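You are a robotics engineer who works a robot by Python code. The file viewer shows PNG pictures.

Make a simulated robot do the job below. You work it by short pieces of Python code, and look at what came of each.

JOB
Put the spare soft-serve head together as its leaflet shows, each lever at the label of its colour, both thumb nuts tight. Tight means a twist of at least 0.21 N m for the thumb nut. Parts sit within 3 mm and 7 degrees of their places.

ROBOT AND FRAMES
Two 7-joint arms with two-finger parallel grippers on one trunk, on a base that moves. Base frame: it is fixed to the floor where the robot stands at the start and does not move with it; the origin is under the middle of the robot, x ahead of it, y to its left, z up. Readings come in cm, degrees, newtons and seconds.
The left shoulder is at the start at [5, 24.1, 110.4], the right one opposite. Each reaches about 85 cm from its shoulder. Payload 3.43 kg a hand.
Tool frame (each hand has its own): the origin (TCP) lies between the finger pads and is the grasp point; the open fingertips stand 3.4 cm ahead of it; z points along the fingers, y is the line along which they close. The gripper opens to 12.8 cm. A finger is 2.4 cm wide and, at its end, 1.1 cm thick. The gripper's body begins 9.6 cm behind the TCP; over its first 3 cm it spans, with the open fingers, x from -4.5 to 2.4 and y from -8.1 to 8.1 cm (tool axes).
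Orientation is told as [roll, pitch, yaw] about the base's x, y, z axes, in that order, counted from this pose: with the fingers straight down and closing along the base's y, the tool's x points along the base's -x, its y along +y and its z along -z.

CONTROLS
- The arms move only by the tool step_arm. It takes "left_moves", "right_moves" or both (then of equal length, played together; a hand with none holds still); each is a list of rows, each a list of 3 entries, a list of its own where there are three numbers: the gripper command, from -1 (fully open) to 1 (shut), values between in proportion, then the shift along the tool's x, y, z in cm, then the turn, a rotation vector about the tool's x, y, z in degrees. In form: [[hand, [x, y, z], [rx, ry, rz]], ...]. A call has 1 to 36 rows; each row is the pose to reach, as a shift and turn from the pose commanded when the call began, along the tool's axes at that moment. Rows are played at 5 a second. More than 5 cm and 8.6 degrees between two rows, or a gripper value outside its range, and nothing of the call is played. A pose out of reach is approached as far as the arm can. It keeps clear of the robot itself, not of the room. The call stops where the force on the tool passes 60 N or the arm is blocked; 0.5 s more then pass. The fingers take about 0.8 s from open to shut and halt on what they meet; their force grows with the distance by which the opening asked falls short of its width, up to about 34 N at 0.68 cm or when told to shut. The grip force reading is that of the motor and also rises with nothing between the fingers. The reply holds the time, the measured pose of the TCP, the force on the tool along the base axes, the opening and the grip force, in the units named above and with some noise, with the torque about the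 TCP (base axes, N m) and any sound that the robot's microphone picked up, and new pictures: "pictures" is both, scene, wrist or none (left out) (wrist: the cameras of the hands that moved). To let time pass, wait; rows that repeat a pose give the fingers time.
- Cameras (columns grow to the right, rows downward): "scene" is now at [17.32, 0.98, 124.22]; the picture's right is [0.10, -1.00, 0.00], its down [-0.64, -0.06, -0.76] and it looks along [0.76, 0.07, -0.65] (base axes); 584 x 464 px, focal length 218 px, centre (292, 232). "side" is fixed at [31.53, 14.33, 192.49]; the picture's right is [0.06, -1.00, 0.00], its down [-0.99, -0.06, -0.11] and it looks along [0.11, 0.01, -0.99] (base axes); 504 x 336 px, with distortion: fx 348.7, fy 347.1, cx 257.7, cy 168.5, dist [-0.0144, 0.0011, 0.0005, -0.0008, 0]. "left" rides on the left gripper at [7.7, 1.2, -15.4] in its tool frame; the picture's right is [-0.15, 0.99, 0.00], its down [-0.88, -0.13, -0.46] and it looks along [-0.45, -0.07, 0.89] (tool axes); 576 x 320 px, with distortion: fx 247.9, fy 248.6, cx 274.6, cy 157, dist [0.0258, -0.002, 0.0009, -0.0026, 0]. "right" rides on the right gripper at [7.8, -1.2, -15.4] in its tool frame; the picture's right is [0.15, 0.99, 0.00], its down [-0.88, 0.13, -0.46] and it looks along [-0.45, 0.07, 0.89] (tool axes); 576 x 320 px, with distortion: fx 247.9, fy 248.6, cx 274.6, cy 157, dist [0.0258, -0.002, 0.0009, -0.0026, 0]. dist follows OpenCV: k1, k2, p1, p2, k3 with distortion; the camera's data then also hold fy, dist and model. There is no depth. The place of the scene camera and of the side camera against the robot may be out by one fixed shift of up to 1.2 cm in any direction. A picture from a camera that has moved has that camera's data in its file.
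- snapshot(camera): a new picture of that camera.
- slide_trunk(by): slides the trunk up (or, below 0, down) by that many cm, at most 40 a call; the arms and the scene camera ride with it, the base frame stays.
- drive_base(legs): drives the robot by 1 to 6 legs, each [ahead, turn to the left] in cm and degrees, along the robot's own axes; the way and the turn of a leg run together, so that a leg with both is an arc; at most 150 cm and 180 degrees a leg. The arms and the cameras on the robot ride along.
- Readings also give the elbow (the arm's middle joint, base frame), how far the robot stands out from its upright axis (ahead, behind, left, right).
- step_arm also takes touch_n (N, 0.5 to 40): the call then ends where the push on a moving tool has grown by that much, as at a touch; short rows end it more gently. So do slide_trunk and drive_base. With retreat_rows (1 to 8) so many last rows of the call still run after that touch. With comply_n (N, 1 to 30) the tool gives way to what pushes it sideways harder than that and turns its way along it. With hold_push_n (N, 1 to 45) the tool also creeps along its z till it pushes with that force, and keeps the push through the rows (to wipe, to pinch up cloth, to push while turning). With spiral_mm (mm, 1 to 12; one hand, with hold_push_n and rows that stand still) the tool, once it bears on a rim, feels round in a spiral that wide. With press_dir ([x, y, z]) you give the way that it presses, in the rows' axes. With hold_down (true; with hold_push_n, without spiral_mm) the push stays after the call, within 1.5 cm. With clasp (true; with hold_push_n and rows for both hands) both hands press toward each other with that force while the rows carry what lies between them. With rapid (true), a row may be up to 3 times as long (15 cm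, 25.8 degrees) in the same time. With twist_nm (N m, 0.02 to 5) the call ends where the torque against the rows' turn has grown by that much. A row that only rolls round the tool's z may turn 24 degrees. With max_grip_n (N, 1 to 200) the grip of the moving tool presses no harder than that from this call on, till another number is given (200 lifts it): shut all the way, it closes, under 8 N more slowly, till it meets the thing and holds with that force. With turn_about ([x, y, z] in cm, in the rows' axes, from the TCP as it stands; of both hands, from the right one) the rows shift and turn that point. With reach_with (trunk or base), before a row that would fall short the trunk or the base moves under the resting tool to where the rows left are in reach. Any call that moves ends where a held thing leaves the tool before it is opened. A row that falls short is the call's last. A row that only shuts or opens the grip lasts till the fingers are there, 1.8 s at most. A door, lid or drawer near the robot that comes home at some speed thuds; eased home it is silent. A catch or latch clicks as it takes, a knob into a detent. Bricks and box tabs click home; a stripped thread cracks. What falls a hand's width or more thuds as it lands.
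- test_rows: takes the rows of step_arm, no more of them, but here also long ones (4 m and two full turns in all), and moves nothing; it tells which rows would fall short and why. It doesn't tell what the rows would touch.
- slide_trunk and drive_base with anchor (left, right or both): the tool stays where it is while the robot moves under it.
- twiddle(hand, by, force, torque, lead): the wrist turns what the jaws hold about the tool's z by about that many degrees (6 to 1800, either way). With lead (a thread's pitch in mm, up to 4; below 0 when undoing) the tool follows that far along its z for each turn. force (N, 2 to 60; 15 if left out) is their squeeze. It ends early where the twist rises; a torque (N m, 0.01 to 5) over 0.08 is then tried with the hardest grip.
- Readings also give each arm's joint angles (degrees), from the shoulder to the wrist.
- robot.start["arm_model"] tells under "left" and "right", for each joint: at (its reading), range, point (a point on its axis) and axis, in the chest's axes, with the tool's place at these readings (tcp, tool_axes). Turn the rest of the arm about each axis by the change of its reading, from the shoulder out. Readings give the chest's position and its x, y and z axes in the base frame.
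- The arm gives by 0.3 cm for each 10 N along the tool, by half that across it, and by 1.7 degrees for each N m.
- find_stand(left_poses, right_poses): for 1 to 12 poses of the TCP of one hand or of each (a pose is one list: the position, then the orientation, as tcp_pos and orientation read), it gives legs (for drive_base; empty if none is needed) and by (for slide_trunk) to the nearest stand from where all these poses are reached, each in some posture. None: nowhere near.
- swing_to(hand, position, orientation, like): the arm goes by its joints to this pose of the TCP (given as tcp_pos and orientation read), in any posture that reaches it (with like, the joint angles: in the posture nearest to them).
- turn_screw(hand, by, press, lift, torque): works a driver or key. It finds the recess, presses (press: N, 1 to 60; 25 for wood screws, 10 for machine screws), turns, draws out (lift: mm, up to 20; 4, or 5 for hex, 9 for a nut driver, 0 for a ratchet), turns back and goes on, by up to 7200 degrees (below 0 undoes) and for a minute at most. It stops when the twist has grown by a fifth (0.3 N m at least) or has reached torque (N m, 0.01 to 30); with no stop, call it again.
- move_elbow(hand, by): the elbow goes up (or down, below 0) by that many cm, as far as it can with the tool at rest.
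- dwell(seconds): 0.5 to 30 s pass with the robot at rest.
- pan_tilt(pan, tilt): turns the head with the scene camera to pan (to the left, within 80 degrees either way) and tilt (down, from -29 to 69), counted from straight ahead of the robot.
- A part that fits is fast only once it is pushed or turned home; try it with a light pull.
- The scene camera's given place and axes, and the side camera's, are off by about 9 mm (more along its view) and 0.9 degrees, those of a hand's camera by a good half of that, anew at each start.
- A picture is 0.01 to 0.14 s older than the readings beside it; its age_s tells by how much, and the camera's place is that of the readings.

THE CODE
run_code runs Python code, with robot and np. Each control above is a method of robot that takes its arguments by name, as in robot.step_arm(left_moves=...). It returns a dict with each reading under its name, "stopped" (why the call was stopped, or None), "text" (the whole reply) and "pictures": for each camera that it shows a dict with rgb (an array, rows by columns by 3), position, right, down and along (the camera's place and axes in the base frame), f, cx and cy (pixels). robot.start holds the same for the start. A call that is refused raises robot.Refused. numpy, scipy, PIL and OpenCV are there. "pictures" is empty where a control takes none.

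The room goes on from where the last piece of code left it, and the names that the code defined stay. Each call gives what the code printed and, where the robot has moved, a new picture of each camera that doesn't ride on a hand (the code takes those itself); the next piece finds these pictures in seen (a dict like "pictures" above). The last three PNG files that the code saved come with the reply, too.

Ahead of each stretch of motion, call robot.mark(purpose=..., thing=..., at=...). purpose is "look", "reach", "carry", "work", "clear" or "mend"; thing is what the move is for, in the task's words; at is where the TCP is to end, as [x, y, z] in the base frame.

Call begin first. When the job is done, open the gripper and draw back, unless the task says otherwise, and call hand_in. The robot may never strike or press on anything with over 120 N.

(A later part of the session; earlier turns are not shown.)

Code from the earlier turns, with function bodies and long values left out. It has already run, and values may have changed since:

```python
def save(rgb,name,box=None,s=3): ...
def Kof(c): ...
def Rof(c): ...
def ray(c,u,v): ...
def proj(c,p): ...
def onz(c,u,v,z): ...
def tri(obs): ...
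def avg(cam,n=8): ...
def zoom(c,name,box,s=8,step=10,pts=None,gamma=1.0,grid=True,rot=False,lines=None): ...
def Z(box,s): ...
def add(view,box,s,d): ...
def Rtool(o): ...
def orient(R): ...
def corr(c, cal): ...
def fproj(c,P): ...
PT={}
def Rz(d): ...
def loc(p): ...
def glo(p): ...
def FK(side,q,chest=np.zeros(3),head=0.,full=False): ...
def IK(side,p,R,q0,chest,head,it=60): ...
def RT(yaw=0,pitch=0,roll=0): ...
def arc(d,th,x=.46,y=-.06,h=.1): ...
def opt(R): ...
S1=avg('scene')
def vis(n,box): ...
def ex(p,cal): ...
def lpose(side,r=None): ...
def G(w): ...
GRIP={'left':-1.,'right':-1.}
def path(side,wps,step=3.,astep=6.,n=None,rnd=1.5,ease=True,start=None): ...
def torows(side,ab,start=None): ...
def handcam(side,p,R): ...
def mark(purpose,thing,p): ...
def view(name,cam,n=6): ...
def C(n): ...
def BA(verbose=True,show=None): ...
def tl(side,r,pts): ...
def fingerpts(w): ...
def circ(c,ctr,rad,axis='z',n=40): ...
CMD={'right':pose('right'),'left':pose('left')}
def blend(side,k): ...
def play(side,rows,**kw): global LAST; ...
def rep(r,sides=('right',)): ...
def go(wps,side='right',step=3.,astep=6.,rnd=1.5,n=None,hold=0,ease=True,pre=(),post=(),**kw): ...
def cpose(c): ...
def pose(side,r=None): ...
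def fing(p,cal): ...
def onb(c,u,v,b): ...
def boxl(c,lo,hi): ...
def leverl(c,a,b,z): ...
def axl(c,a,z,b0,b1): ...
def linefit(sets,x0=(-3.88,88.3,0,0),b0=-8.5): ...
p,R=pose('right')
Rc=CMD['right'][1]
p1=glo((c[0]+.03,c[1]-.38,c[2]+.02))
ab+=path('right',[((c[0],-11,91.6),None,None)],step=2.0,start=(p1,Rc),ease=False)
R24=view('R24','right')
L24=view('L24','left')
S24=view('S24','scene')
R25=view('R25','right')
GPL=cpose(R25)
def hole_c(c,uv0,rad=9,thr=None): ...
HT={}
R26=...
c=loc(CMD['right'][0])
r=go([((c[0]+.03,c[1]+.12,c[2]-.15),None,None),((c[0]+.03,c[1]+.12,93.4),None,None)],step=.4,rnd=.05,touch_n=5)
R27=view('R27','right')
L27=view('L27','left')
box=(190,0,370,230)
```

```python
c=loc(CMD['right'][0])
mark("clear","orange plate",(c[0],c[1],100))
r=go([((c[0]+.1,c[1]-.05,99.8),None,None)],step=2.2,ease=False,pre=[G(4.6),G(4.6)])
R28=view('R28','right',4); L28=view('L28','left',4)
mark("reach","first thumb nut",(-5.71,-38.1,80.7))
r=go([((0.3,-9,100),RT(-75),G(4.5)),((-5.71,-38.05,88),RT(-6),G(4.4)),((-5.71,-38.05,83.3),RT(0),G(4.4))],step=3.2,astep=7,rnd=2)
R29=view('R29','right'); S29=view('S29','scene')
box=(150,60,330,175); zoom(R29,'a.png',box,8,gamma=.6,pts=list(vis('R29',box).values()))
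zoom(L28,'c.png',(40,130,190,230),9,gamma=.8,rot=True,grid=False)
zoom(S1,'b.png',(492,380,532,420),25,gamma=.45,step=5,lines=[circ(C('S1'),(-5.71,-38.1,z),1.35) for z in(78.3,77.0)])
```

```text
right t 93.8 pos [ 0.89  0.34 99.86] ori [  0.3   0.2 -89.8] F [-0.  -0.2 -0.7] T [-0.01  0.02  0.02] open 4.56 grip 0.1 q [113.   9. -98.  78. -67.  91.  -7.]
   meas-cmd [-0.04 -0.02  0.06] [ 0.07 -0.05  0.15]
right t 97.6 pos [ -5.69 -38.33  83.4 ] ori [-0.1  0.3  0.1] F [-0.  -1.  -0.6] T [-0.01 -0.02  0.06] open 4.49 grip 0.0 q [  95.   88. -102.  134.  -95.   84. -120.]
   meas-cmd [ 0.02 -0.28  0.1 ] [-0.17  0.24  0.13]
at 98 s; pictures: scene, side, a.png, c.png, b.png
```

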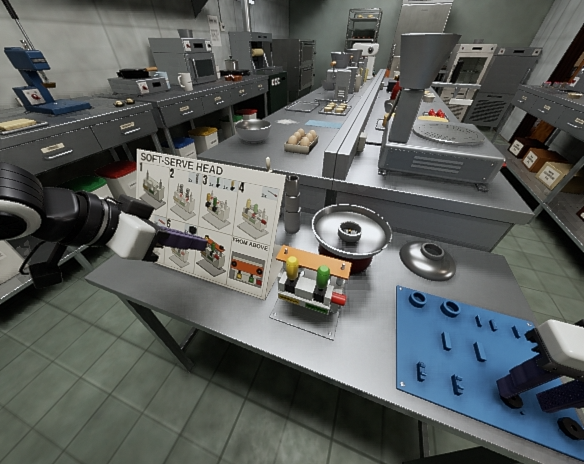

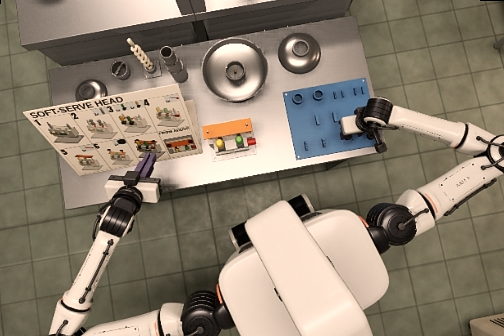

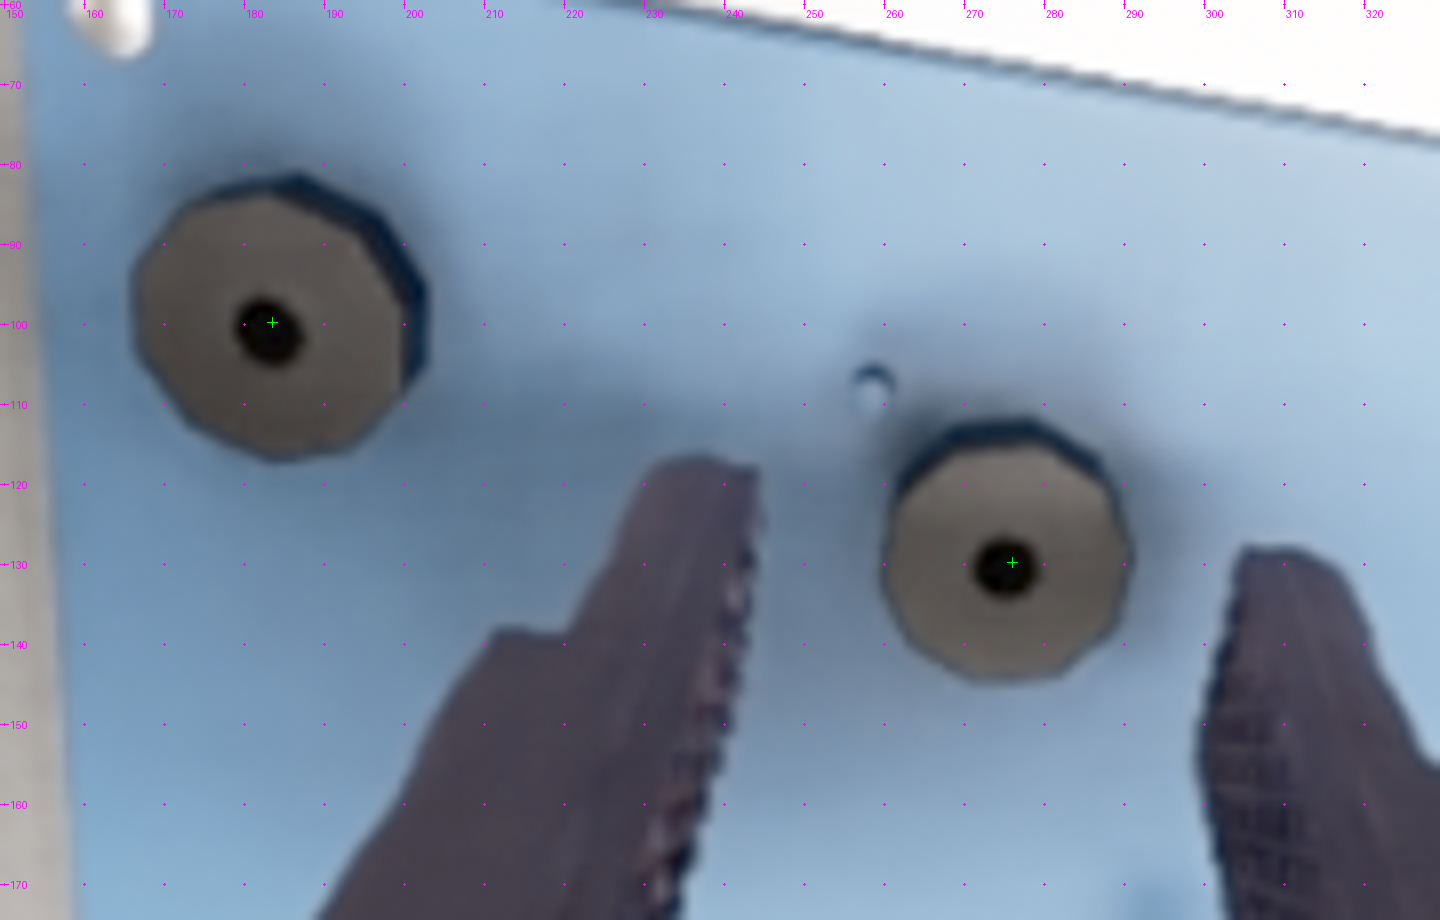

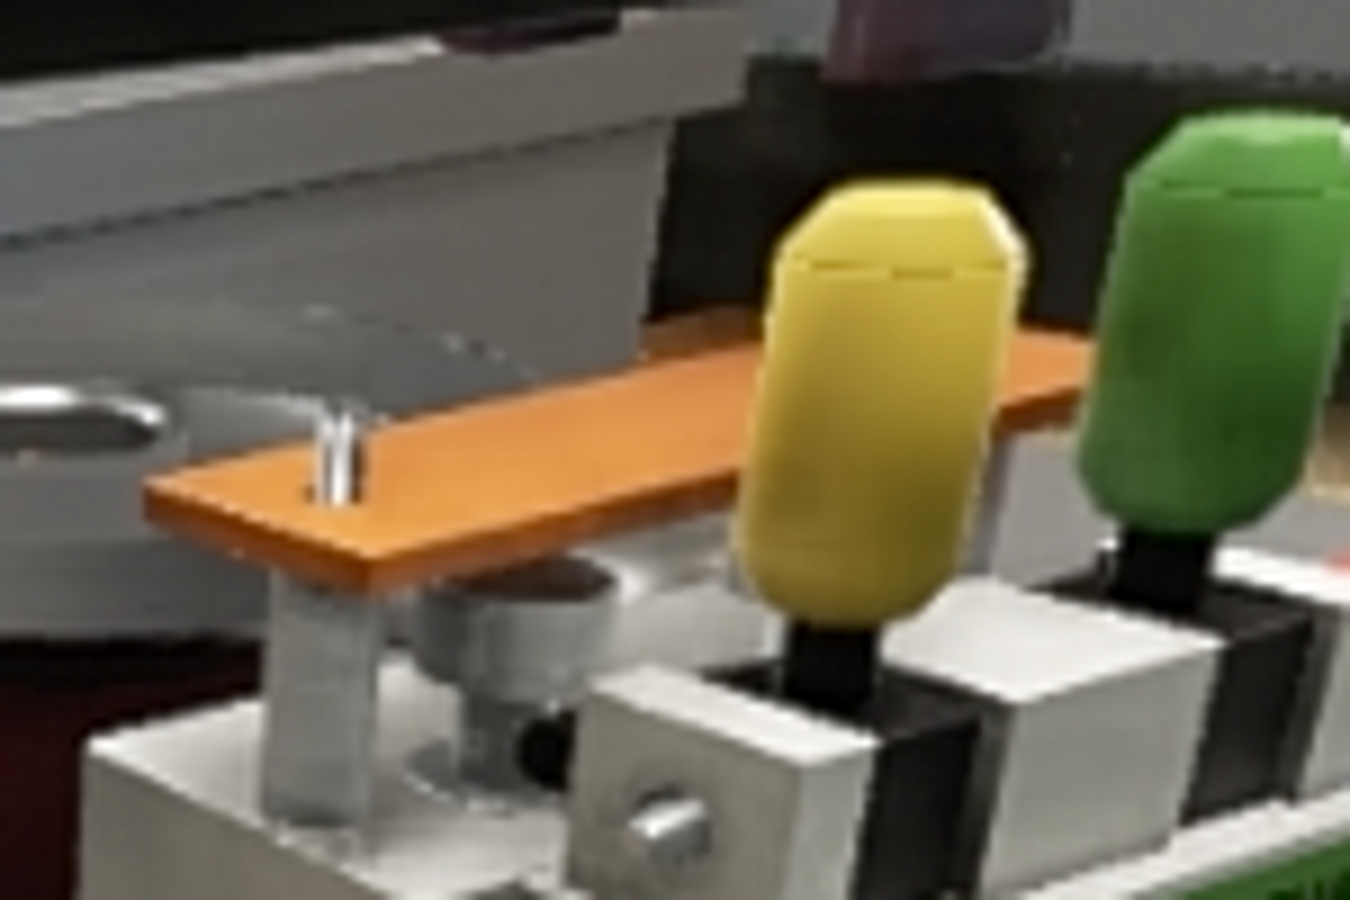

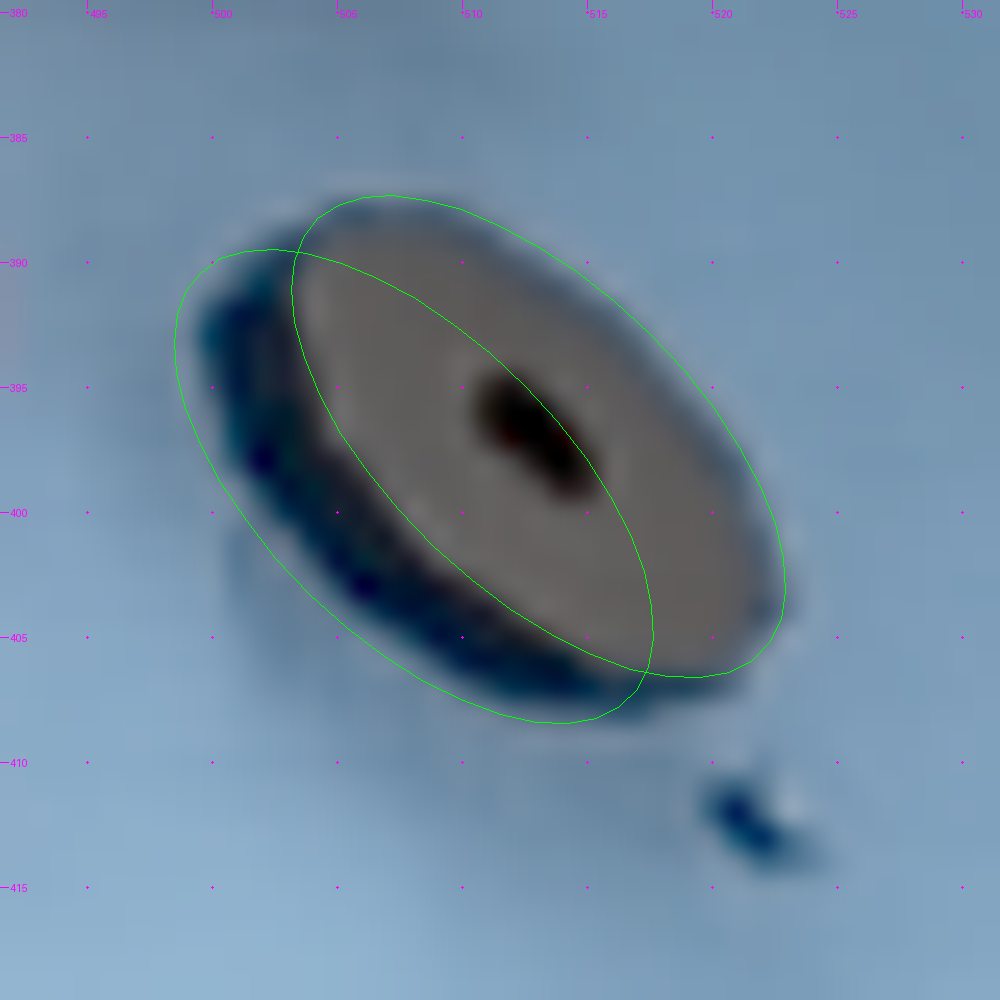

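```python
f=Z((150,60),8); cR=C('R29')
N1=loc(onz(cR,*f(1006,569),78.3)); N2=loc(onz(cR,*f(269,332),78.3)); print(N1,N2,'peg',loc(onz(cR,*f(872,393),77.2)))
c=loc(CMD['right'][0]); m=loc(pose('right')[0]); print(c,m)
e=(m-c)*.7
mark("reach","first thumb nut",(N1[0],N1[1],80.65))
r=go([((N1[0]-e[0],N1[1]-e[1],82.0),RT(-1),G(4.0)),((N1[0]-e[0],N1[1]-e[1],80.62),RT(-1),G(3.6))],step=1.4,post=[1.0])
R30=view('R30','right'); box=(230,100,320,180); zoom(R30,'a.png',box,14,gamma=.6,step=5,pts=fproj(C('R30'),cpose(R30)[0]+cpose(R30)[1]@np.array([0,0,cpose(R30)[0][2]-78.3])))
```

```text
[ -5.622 -38.166  78.3  ] [ -6.906 -45.823  78.3  ] peg [ -6.951 -39.839  77.2  ]
[ -5.706 -38.119  83.325] [ -5.694 -38.327  83.401]
right t 99.3 pos [ -5.77 -38.17  80.88] ori [-0.3  0.  -0.9] F [ 0.5 -1.8  4.1] T [-0.09  0.05 -0.02] open 2.67 grip 33.8 q [  91.   87. -105.  133. -100.   80. -117.]
   meas-cmd [-0.14 -0.14  0.26] [-0.34 -0.03  0.06]
at 99 s; pictures: scene, side, a.png
```

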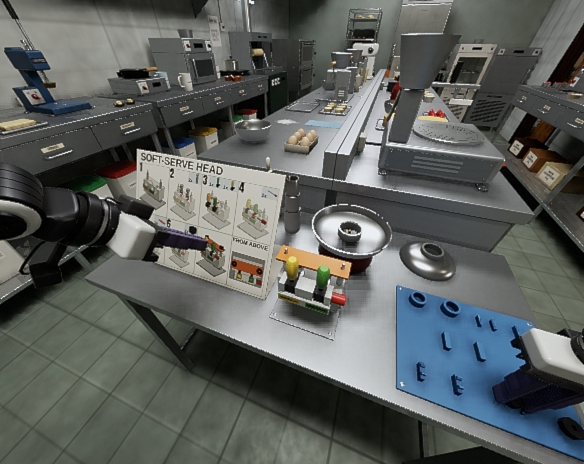

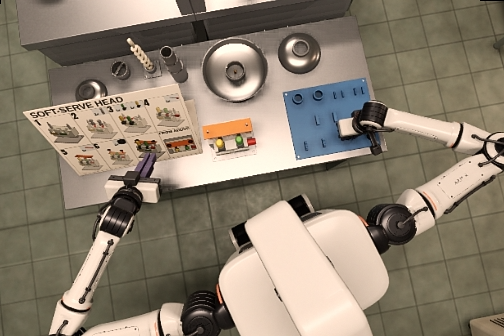

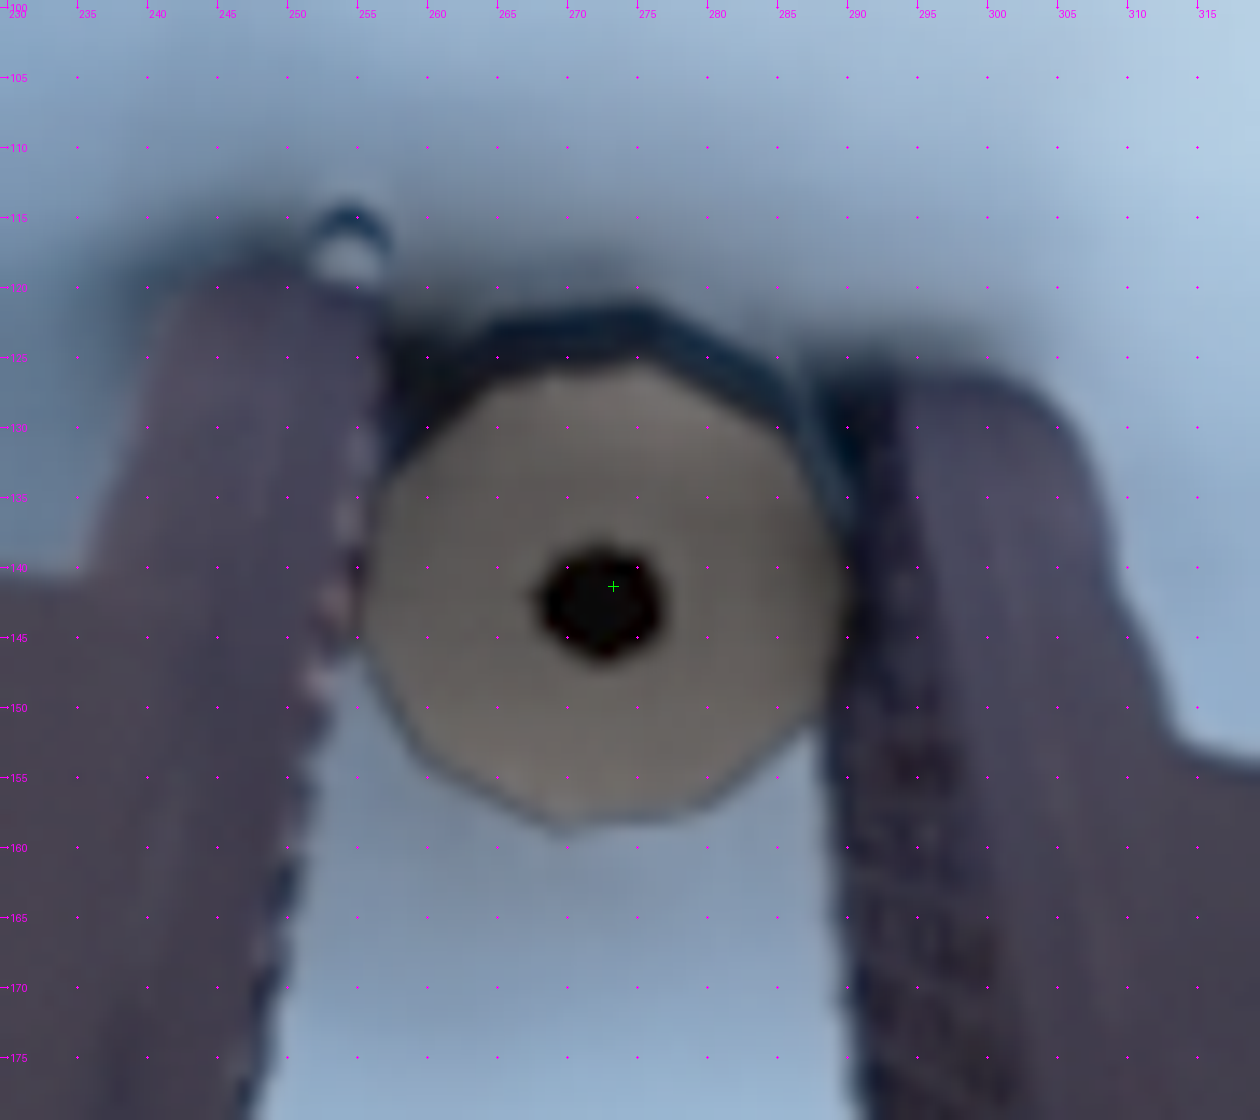

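```python
NO=np.array([-.09,-.05,0]); Rt=RT(55); T=loc(glo((0.73,6.07,97.3))-Rt@NO)
mark("carry","first thumb nut",(T[0],T[1],96.8))
c=loc(CMD['right'][0])
r=go([((c[0],c[1]-.1,84.5),RT(-1),None),((-2,-28,96.5),RT(10),None),((2.3,-8,100.6),RT(36),None),((T[0]+.3,T[1]-.6,99.8),RT(53),None),((T[0],T[1],98.5),Rt,None),(T,Rt,None)],step=3,rnd=1.3)
R31=view('R31','right'); L31=view('L31','left',8); S31=view('S31','scene',8)
box=(180,20,360,180); zoom(R31,'a.png',box,8,gamma=.7,pts=list(vis('R31',box).values()))
def vl(c,a,b,z0,z1): return [fproj(c,glo([[a,b,z] for z in np.linspace(z0,z1,6)]))]
zoom(L31,'b.png',(125,160,180,215),20,gamma=.6,step=5,lines=vl(C('L31'),.73,6.05,91,96))
zoom(S31,'c.png',(268,225,305,265),25,gamma=.7,step=5,lines=vl(C('S31'),.73,6.05,91,96))
```

```text
right t 104.2 pos [ 0.52  6.04 97.31] ori [-0.3  0.  54.9] F [0.2 0.1 0.1] T [-0.01 -0.02 -0.03] open 2.67 grip 33.6 q [ 106.   -2.  -92.   66.  -75.   94. -152.]
   meas-cmd [-0.12  0.01  0.01] [-0.14 -0.23 -0.11]
at 104 s; pictures: scene, side, a.png, b.png, c.png
```

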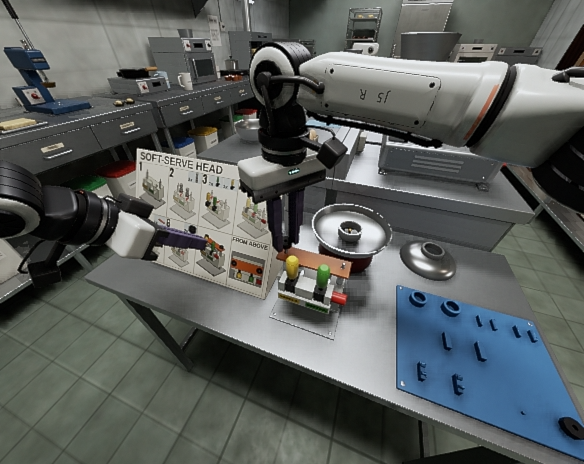

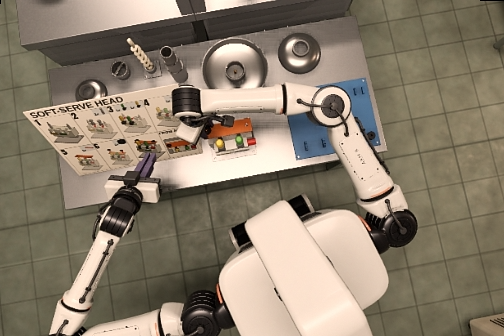

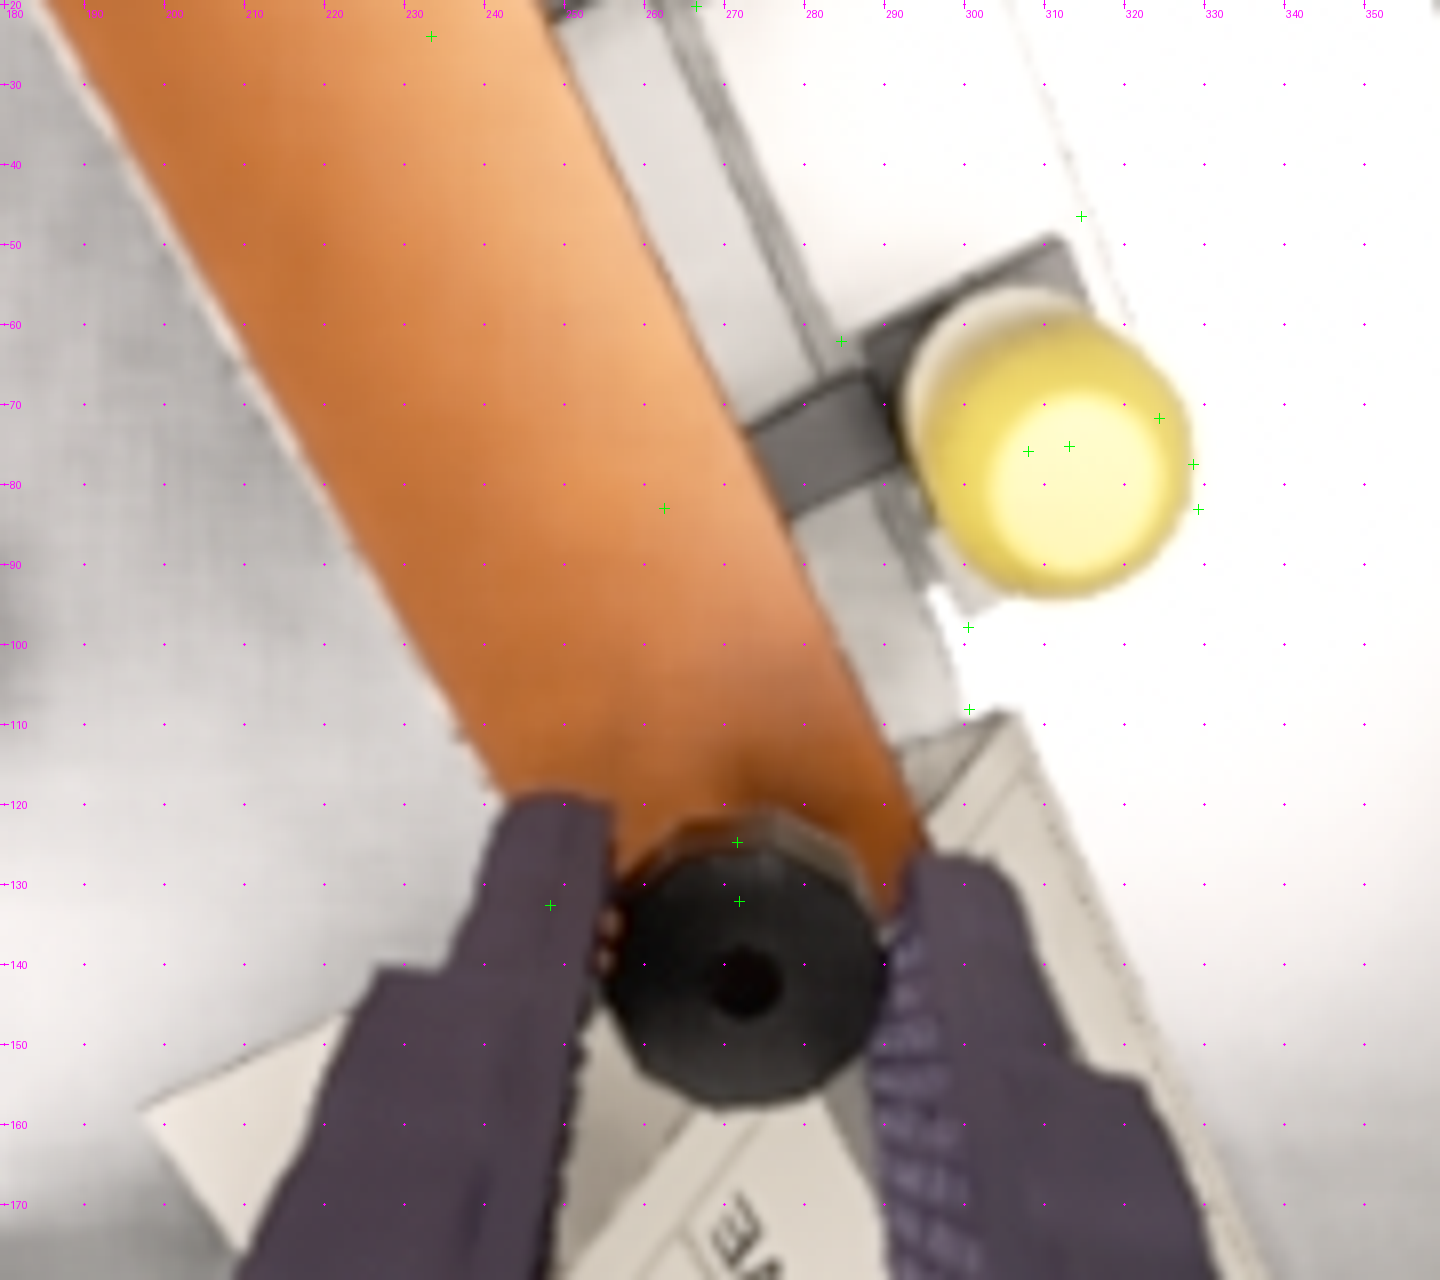

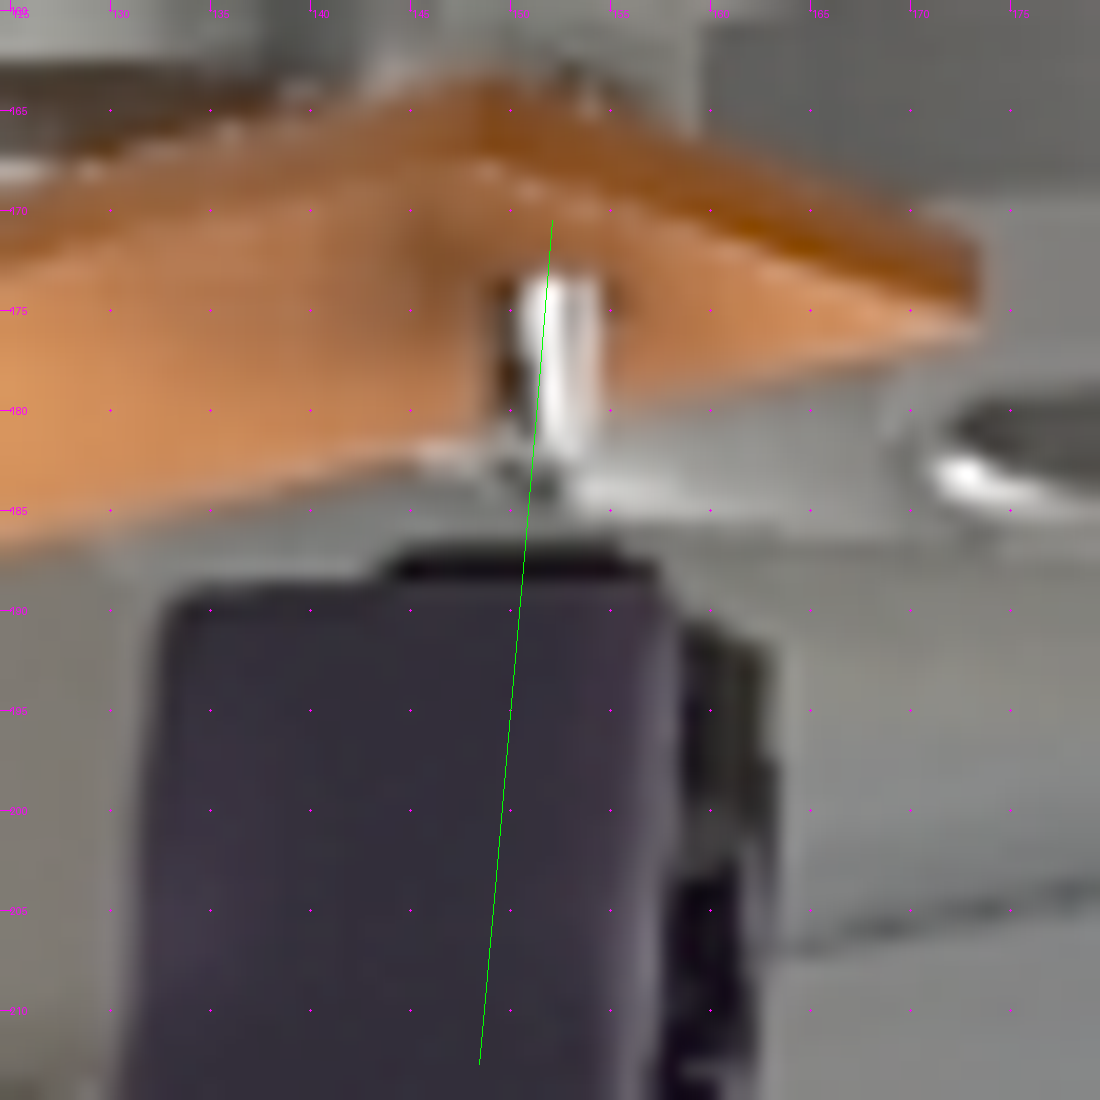

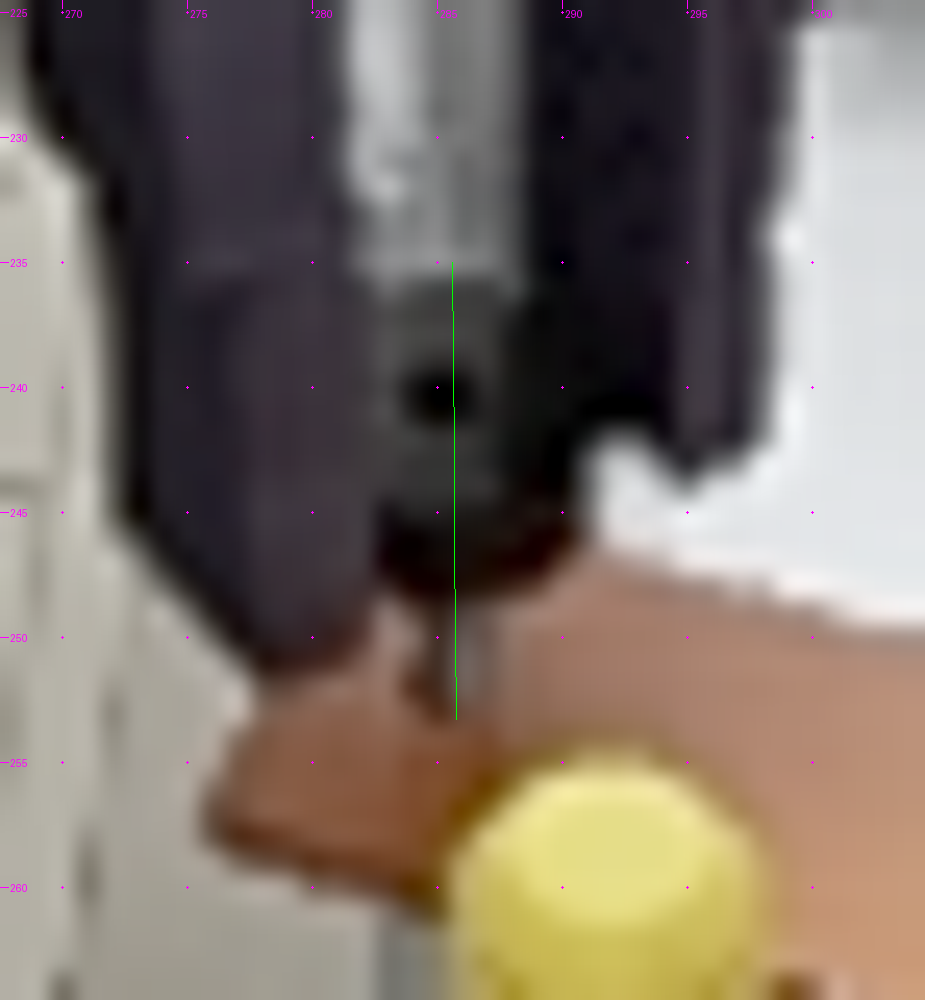

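```python
c=loc(CMD['right'][0]); print(c, loc(onz(C('R31'),*Z((180,20),8)(745,984),94.73)))
mark("work","first thumb nut onto the left stud",(0.64,6.02,96.4))
r=go([((c[0]+.09,c[1]-.03,c[2]-.15),None,None),((c[0]+.09,c[1]-.03,95.5),None,None)],step=.25,rnd=.05,ease=False,touch_n=3)
R32=view('R32','right'); L32=view('L32','left',8); S32=view('S32','scene',8)
zoom(L32,'b.png',(125,160,180,215),20,gamma=.6,step=5,lines=vl(C('L32'),.73,6.05,91,96))
zoom(R32,'a.png',(230,100,320,180),12,gamma=.6,step=5)
```

```text
[ 0.608  6.029 97.302] [ 0.617  6.094 94.73 ]
right t 106.3 pos [ 0.6   6.02 95.93] ori [-0.1 -0.1 54.8] F [-0.1 -0.1  0.3] T [ 0.05  0.01 -0.04] open 2.67 grip 34.5 q [ 104.   -2.  -93.   67.  -76.   92. -151.]
STOPPED: stopped in row 8 (right hand): the force on the tool changed by as much as was asked; the commanded pose now lies on the row's line, as far along as the tool got {'stopped in row 8 (right hand)': "the force on the tool changed by as much as was asked; the commanded pose now lies on the row's line, as far along as the tool got"}
   meas-cmd [-0.09  0.02  0.43] [ 0.06 -0.05 -0.13]
at 106 s; pictures: scene, side, b.png, a.png
```

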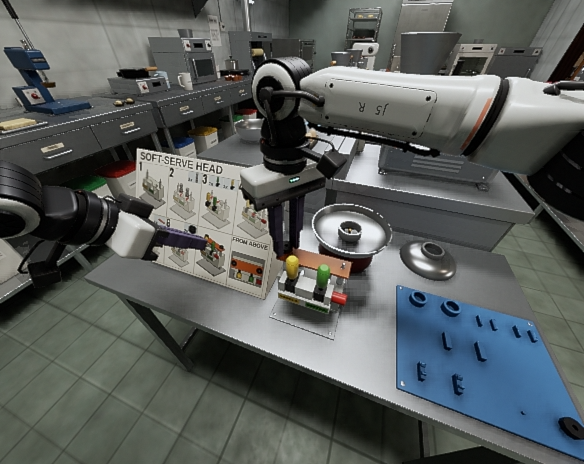

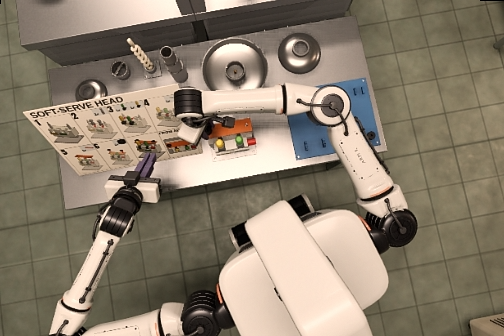

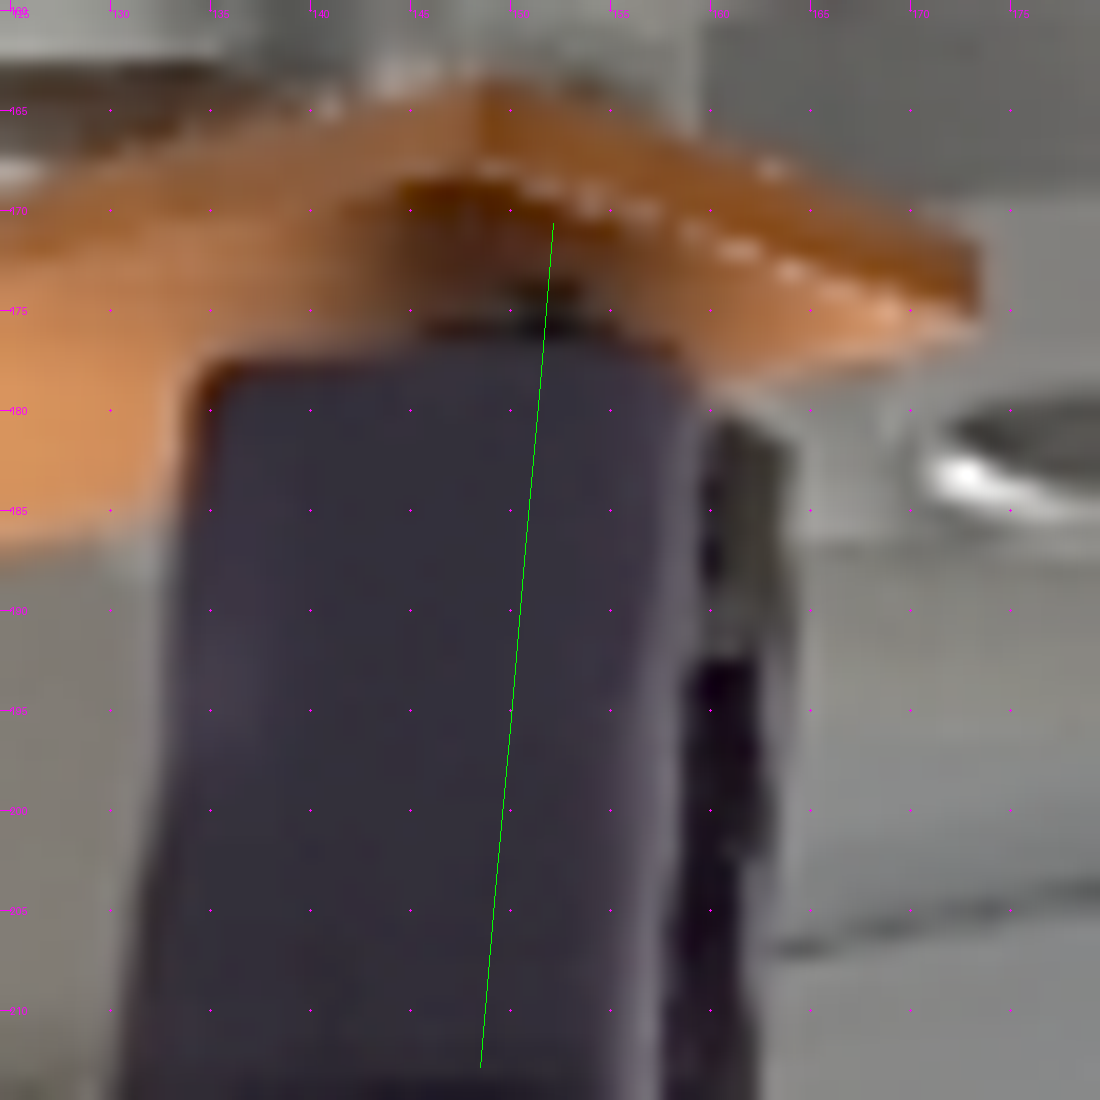

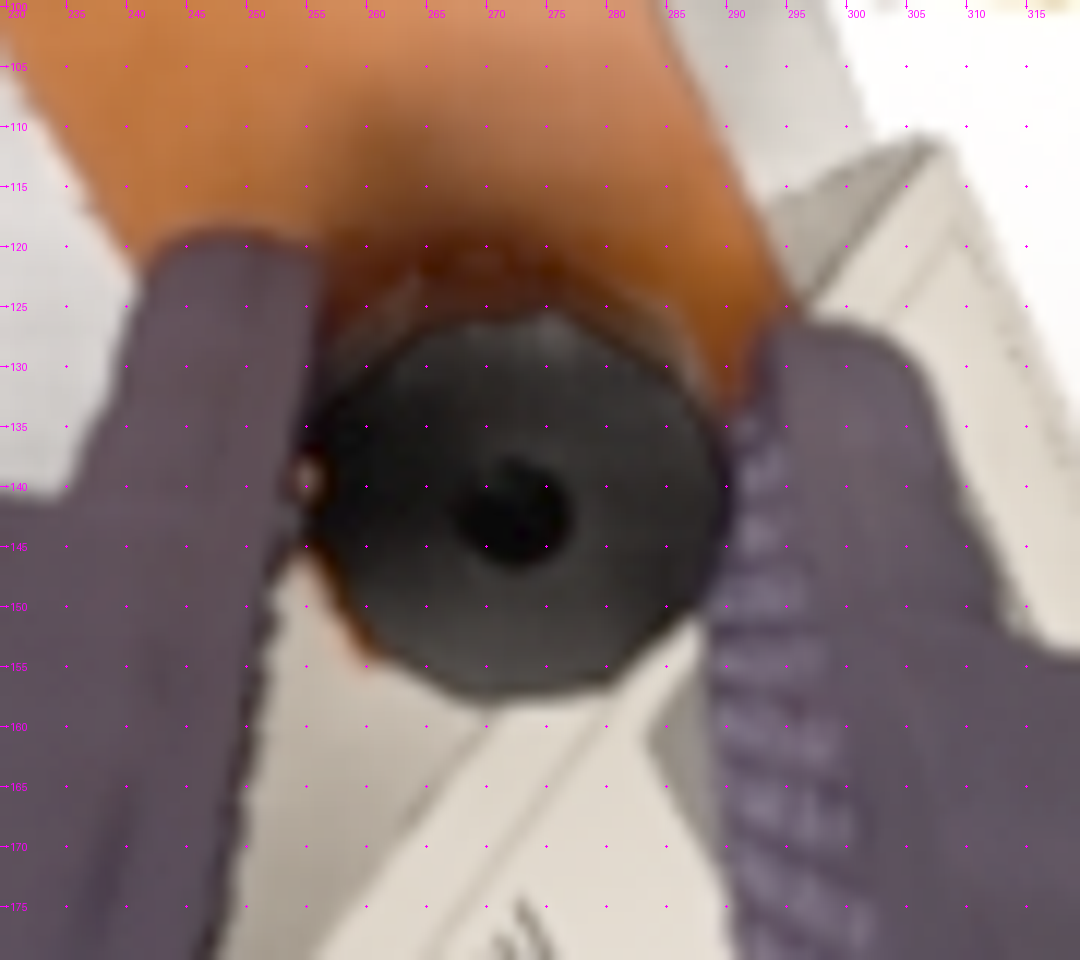

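```python
mark("work","first thumb nut",(0.7,6.05,95.55))
z0=loc(pose('right')[0])[2]
ang=[8,24]+list(range(44,285,20))
rows=[[1.0,[0,0,0],[0,0,float(a)]] for a in ang]
# keep the rotation vectors within a half turn
rows=[[g,s,[0,0,((a[2]+180)%360)-180]] for g,s,a in rows]
try:
    r=play('right',rows,hold_push_n=3,twist_nm=0.12,turn_about=[-.09,-.04,0])
    print(r['text'][:200]); print('sank',z0-loc(pose('right')[0])[2])
except robot.Refused as e: print('refused',e)
R33=view('R33','right'); L33=view('L33','left',8)
zoom(L33,'b.png',(125,160,180,215),20,gamma=.6,step=5,lines=vl(C('L33'),.73,6.05,91,96))
zoom(R33,'a.png',(230,100,320,180),12,gamma=.6,step=5)
```

```text
right t 109.8 pos [ 0.66  5.92 95.85] ori [ -0.1  -0.1 131.1] F [-1.   1.3  5.3] T [0.17 0.08 0.05] open 2.67 grip 33.8 q [ 118.   -5. -115.   67.  -53.   79.  126.]
   meas-cmd [ 0.06 -0.1  -0.08] [0.08 0.13 0.23]
clock: 109.8
left_tcp_pos: [41.72, 47.27, 94.74]
left_orientation: [0.1, -42.1, -1.0]
left_ft_force: [0.2, -0.1, 0.4]
left_torque: [0.0, -0.03, -0.02]
left_opening: 0.45
left_grip_force: 0.1
left_join
sank 0.07701323355151146
at 110 s; pictures: scene, side, b.png, a.png
```

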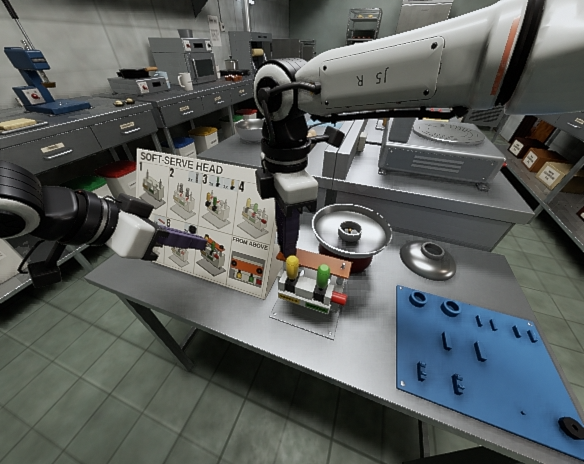

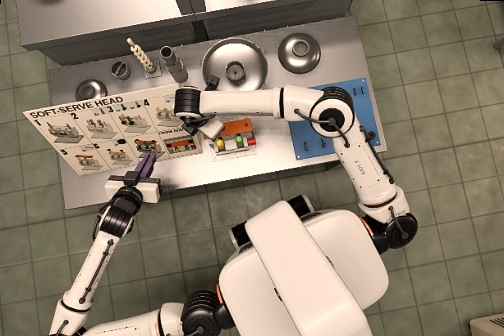

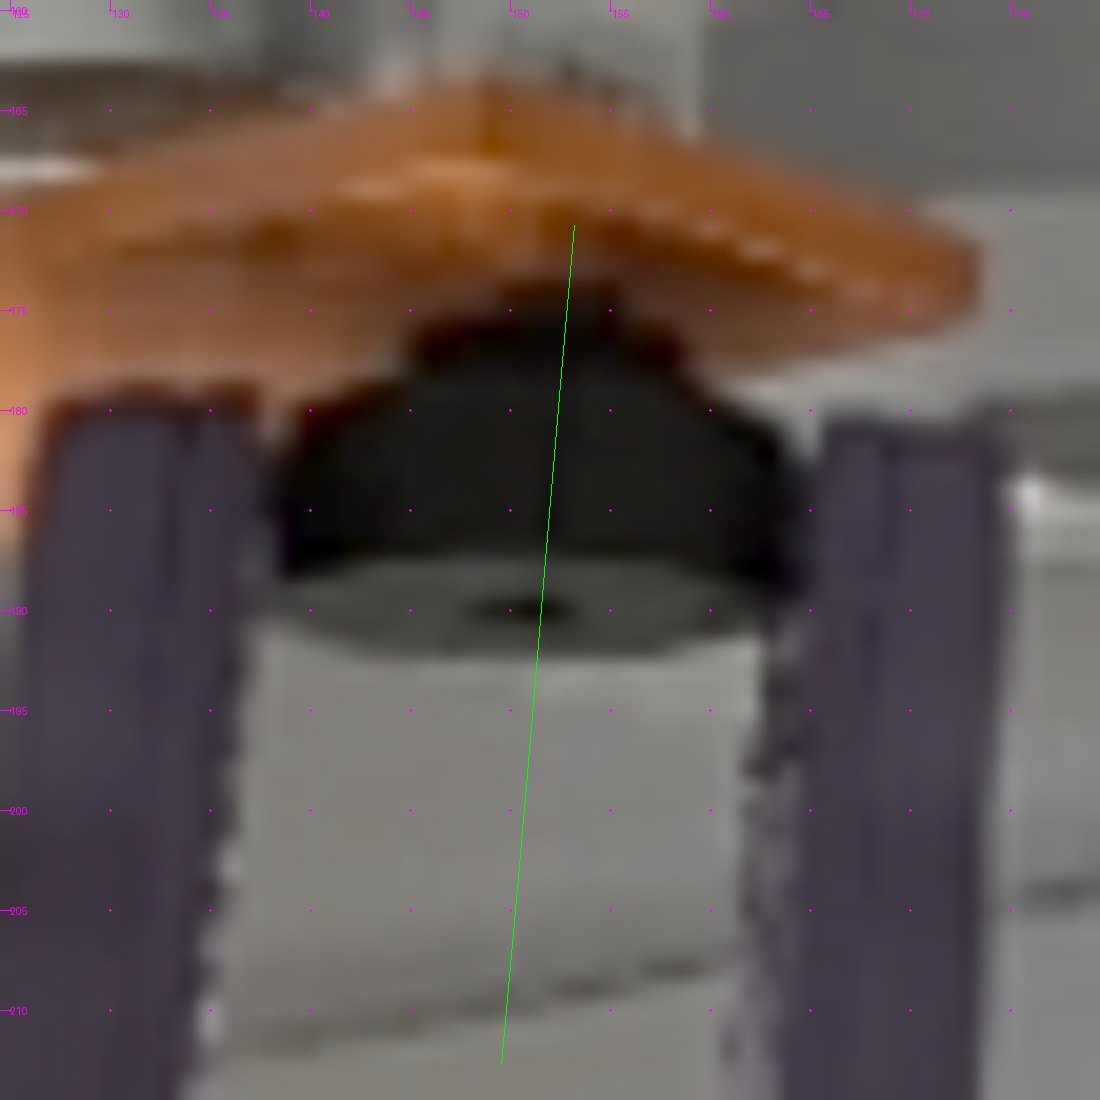

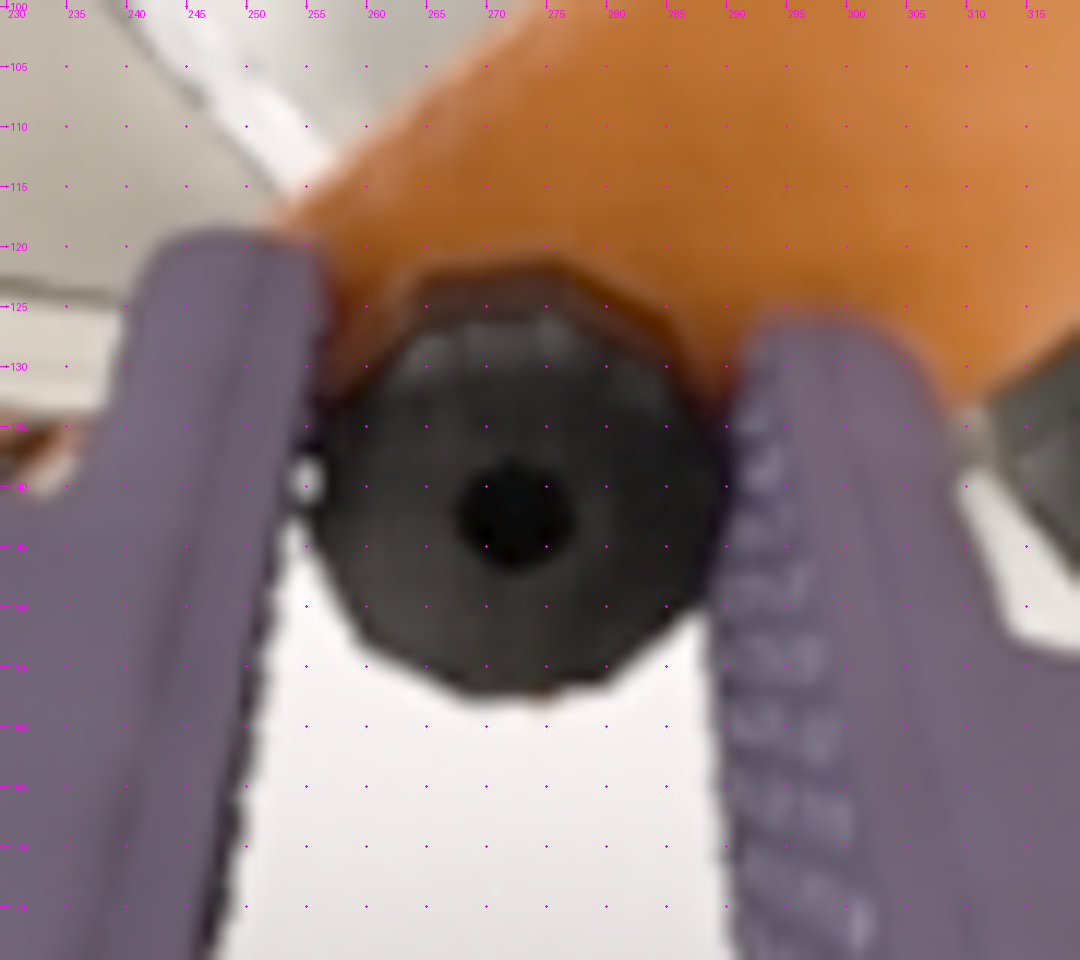

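```python
p,R=CMD['right']; d=R.T@(glo((0.68,6.04,loc(p)[2]))-p)
ang=[0,0,-14,-38,-62,-86,-110,-134,-158,-176,-180]
rows=[[G(3.5),(d*min(1,i/6)).round(3).tolist(),[0,0,float(a)]] for i,a in enumerate(ang)]
rows[-1][2][2]=-179.9
r=play('right',rows)
r=robot.twiddle(hand='right',by=1800,force=15,torque=0.28,lead=1.0); LAST=r; rep(r); print(r['text'][-700:])
CMD['right']=pose('right'); GRIP['right']=G(r['right_opening'])
R34=view('R34','right'); L34=view('L34','left',8)
zoom(L34,'b.png',(125,160,180,215),20,gamma=.6,step=5,lines=vl(C('L34'),.73,6.05,91,96))
zoom(R34,'a.png',(230,100,320,180),12,gamma=.6,step=5)
```

```text
right t 113.2 pos [ 0.71  6.06 95.73] ori [  0.1  -0.3 -48.7] F [-0.7  1.   0.3] T [-0.03 -0.02 -0.01] open 3.46 grip 0.1 q [106.  -2. -96.  67. -73.  90. -48.]
   meas-cmd [ 0.03  0.02 -0.12] [-0.19 -0.3   0.33]
right t 173.4 pos [ 0.76  5.92 95.42] ori [  0.5  -0.1 100.7] F [ 0.4 -0.2  0.1] T [ 0.01 -0.    0.  ] open 4.24 grip 0.0 q [ 107.   -2. -100.   66.  -70.   88.  161.]
STOPPED: None {'left_mean force': [0.12, -0.02, 0.04], 'right_mean force': [-0.08, -0.19, -0.05], 'fingers rolled': 1110.0, 'strokes': 7}
[102.8, 80.1, -100.0, 130.7, 75.6, -51.8, 27.1]
left_elbow: [-2.5, 56.68, 111.3]
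right_tcp_pos: [52.1, 31.34, 95.43]
right_orientation: [0.6, -0.1, 113.8]
right_ft_force: [0.4, -0.1, 0.1]
right_mean force: [-0.08, -0.19, -0.05]
right_torque: [0.01, 0.0, 0.0]
right_opening: 4.24
right_grip_force: 0.0
right_joint angles: [107.4, -2.0, -99.5, 66.2, -69.5, 88.2, 161.1]
right_elbow: [52.97, 1.52, 119.33]
trunk travel left (down, up): [-27.5, 12.6]
robot x, y, heading: [12.62, 3.42, 28.5]
stands out: [54.9, 28.0, 60.7, 29.4]
chest position: [12.65, 3.21, 110.4]
chest axes: [[0.8786, 0.4776, 0.0], [-0.4776, 0.8786, 0.0], [0.0, 0.0, 1.0]]
head pan, tilt: [5.5, 40.4]
fingers rolled: 1110.0
strokes: 7
at 173 s; pictures: scene, side, b.png, a.png
```

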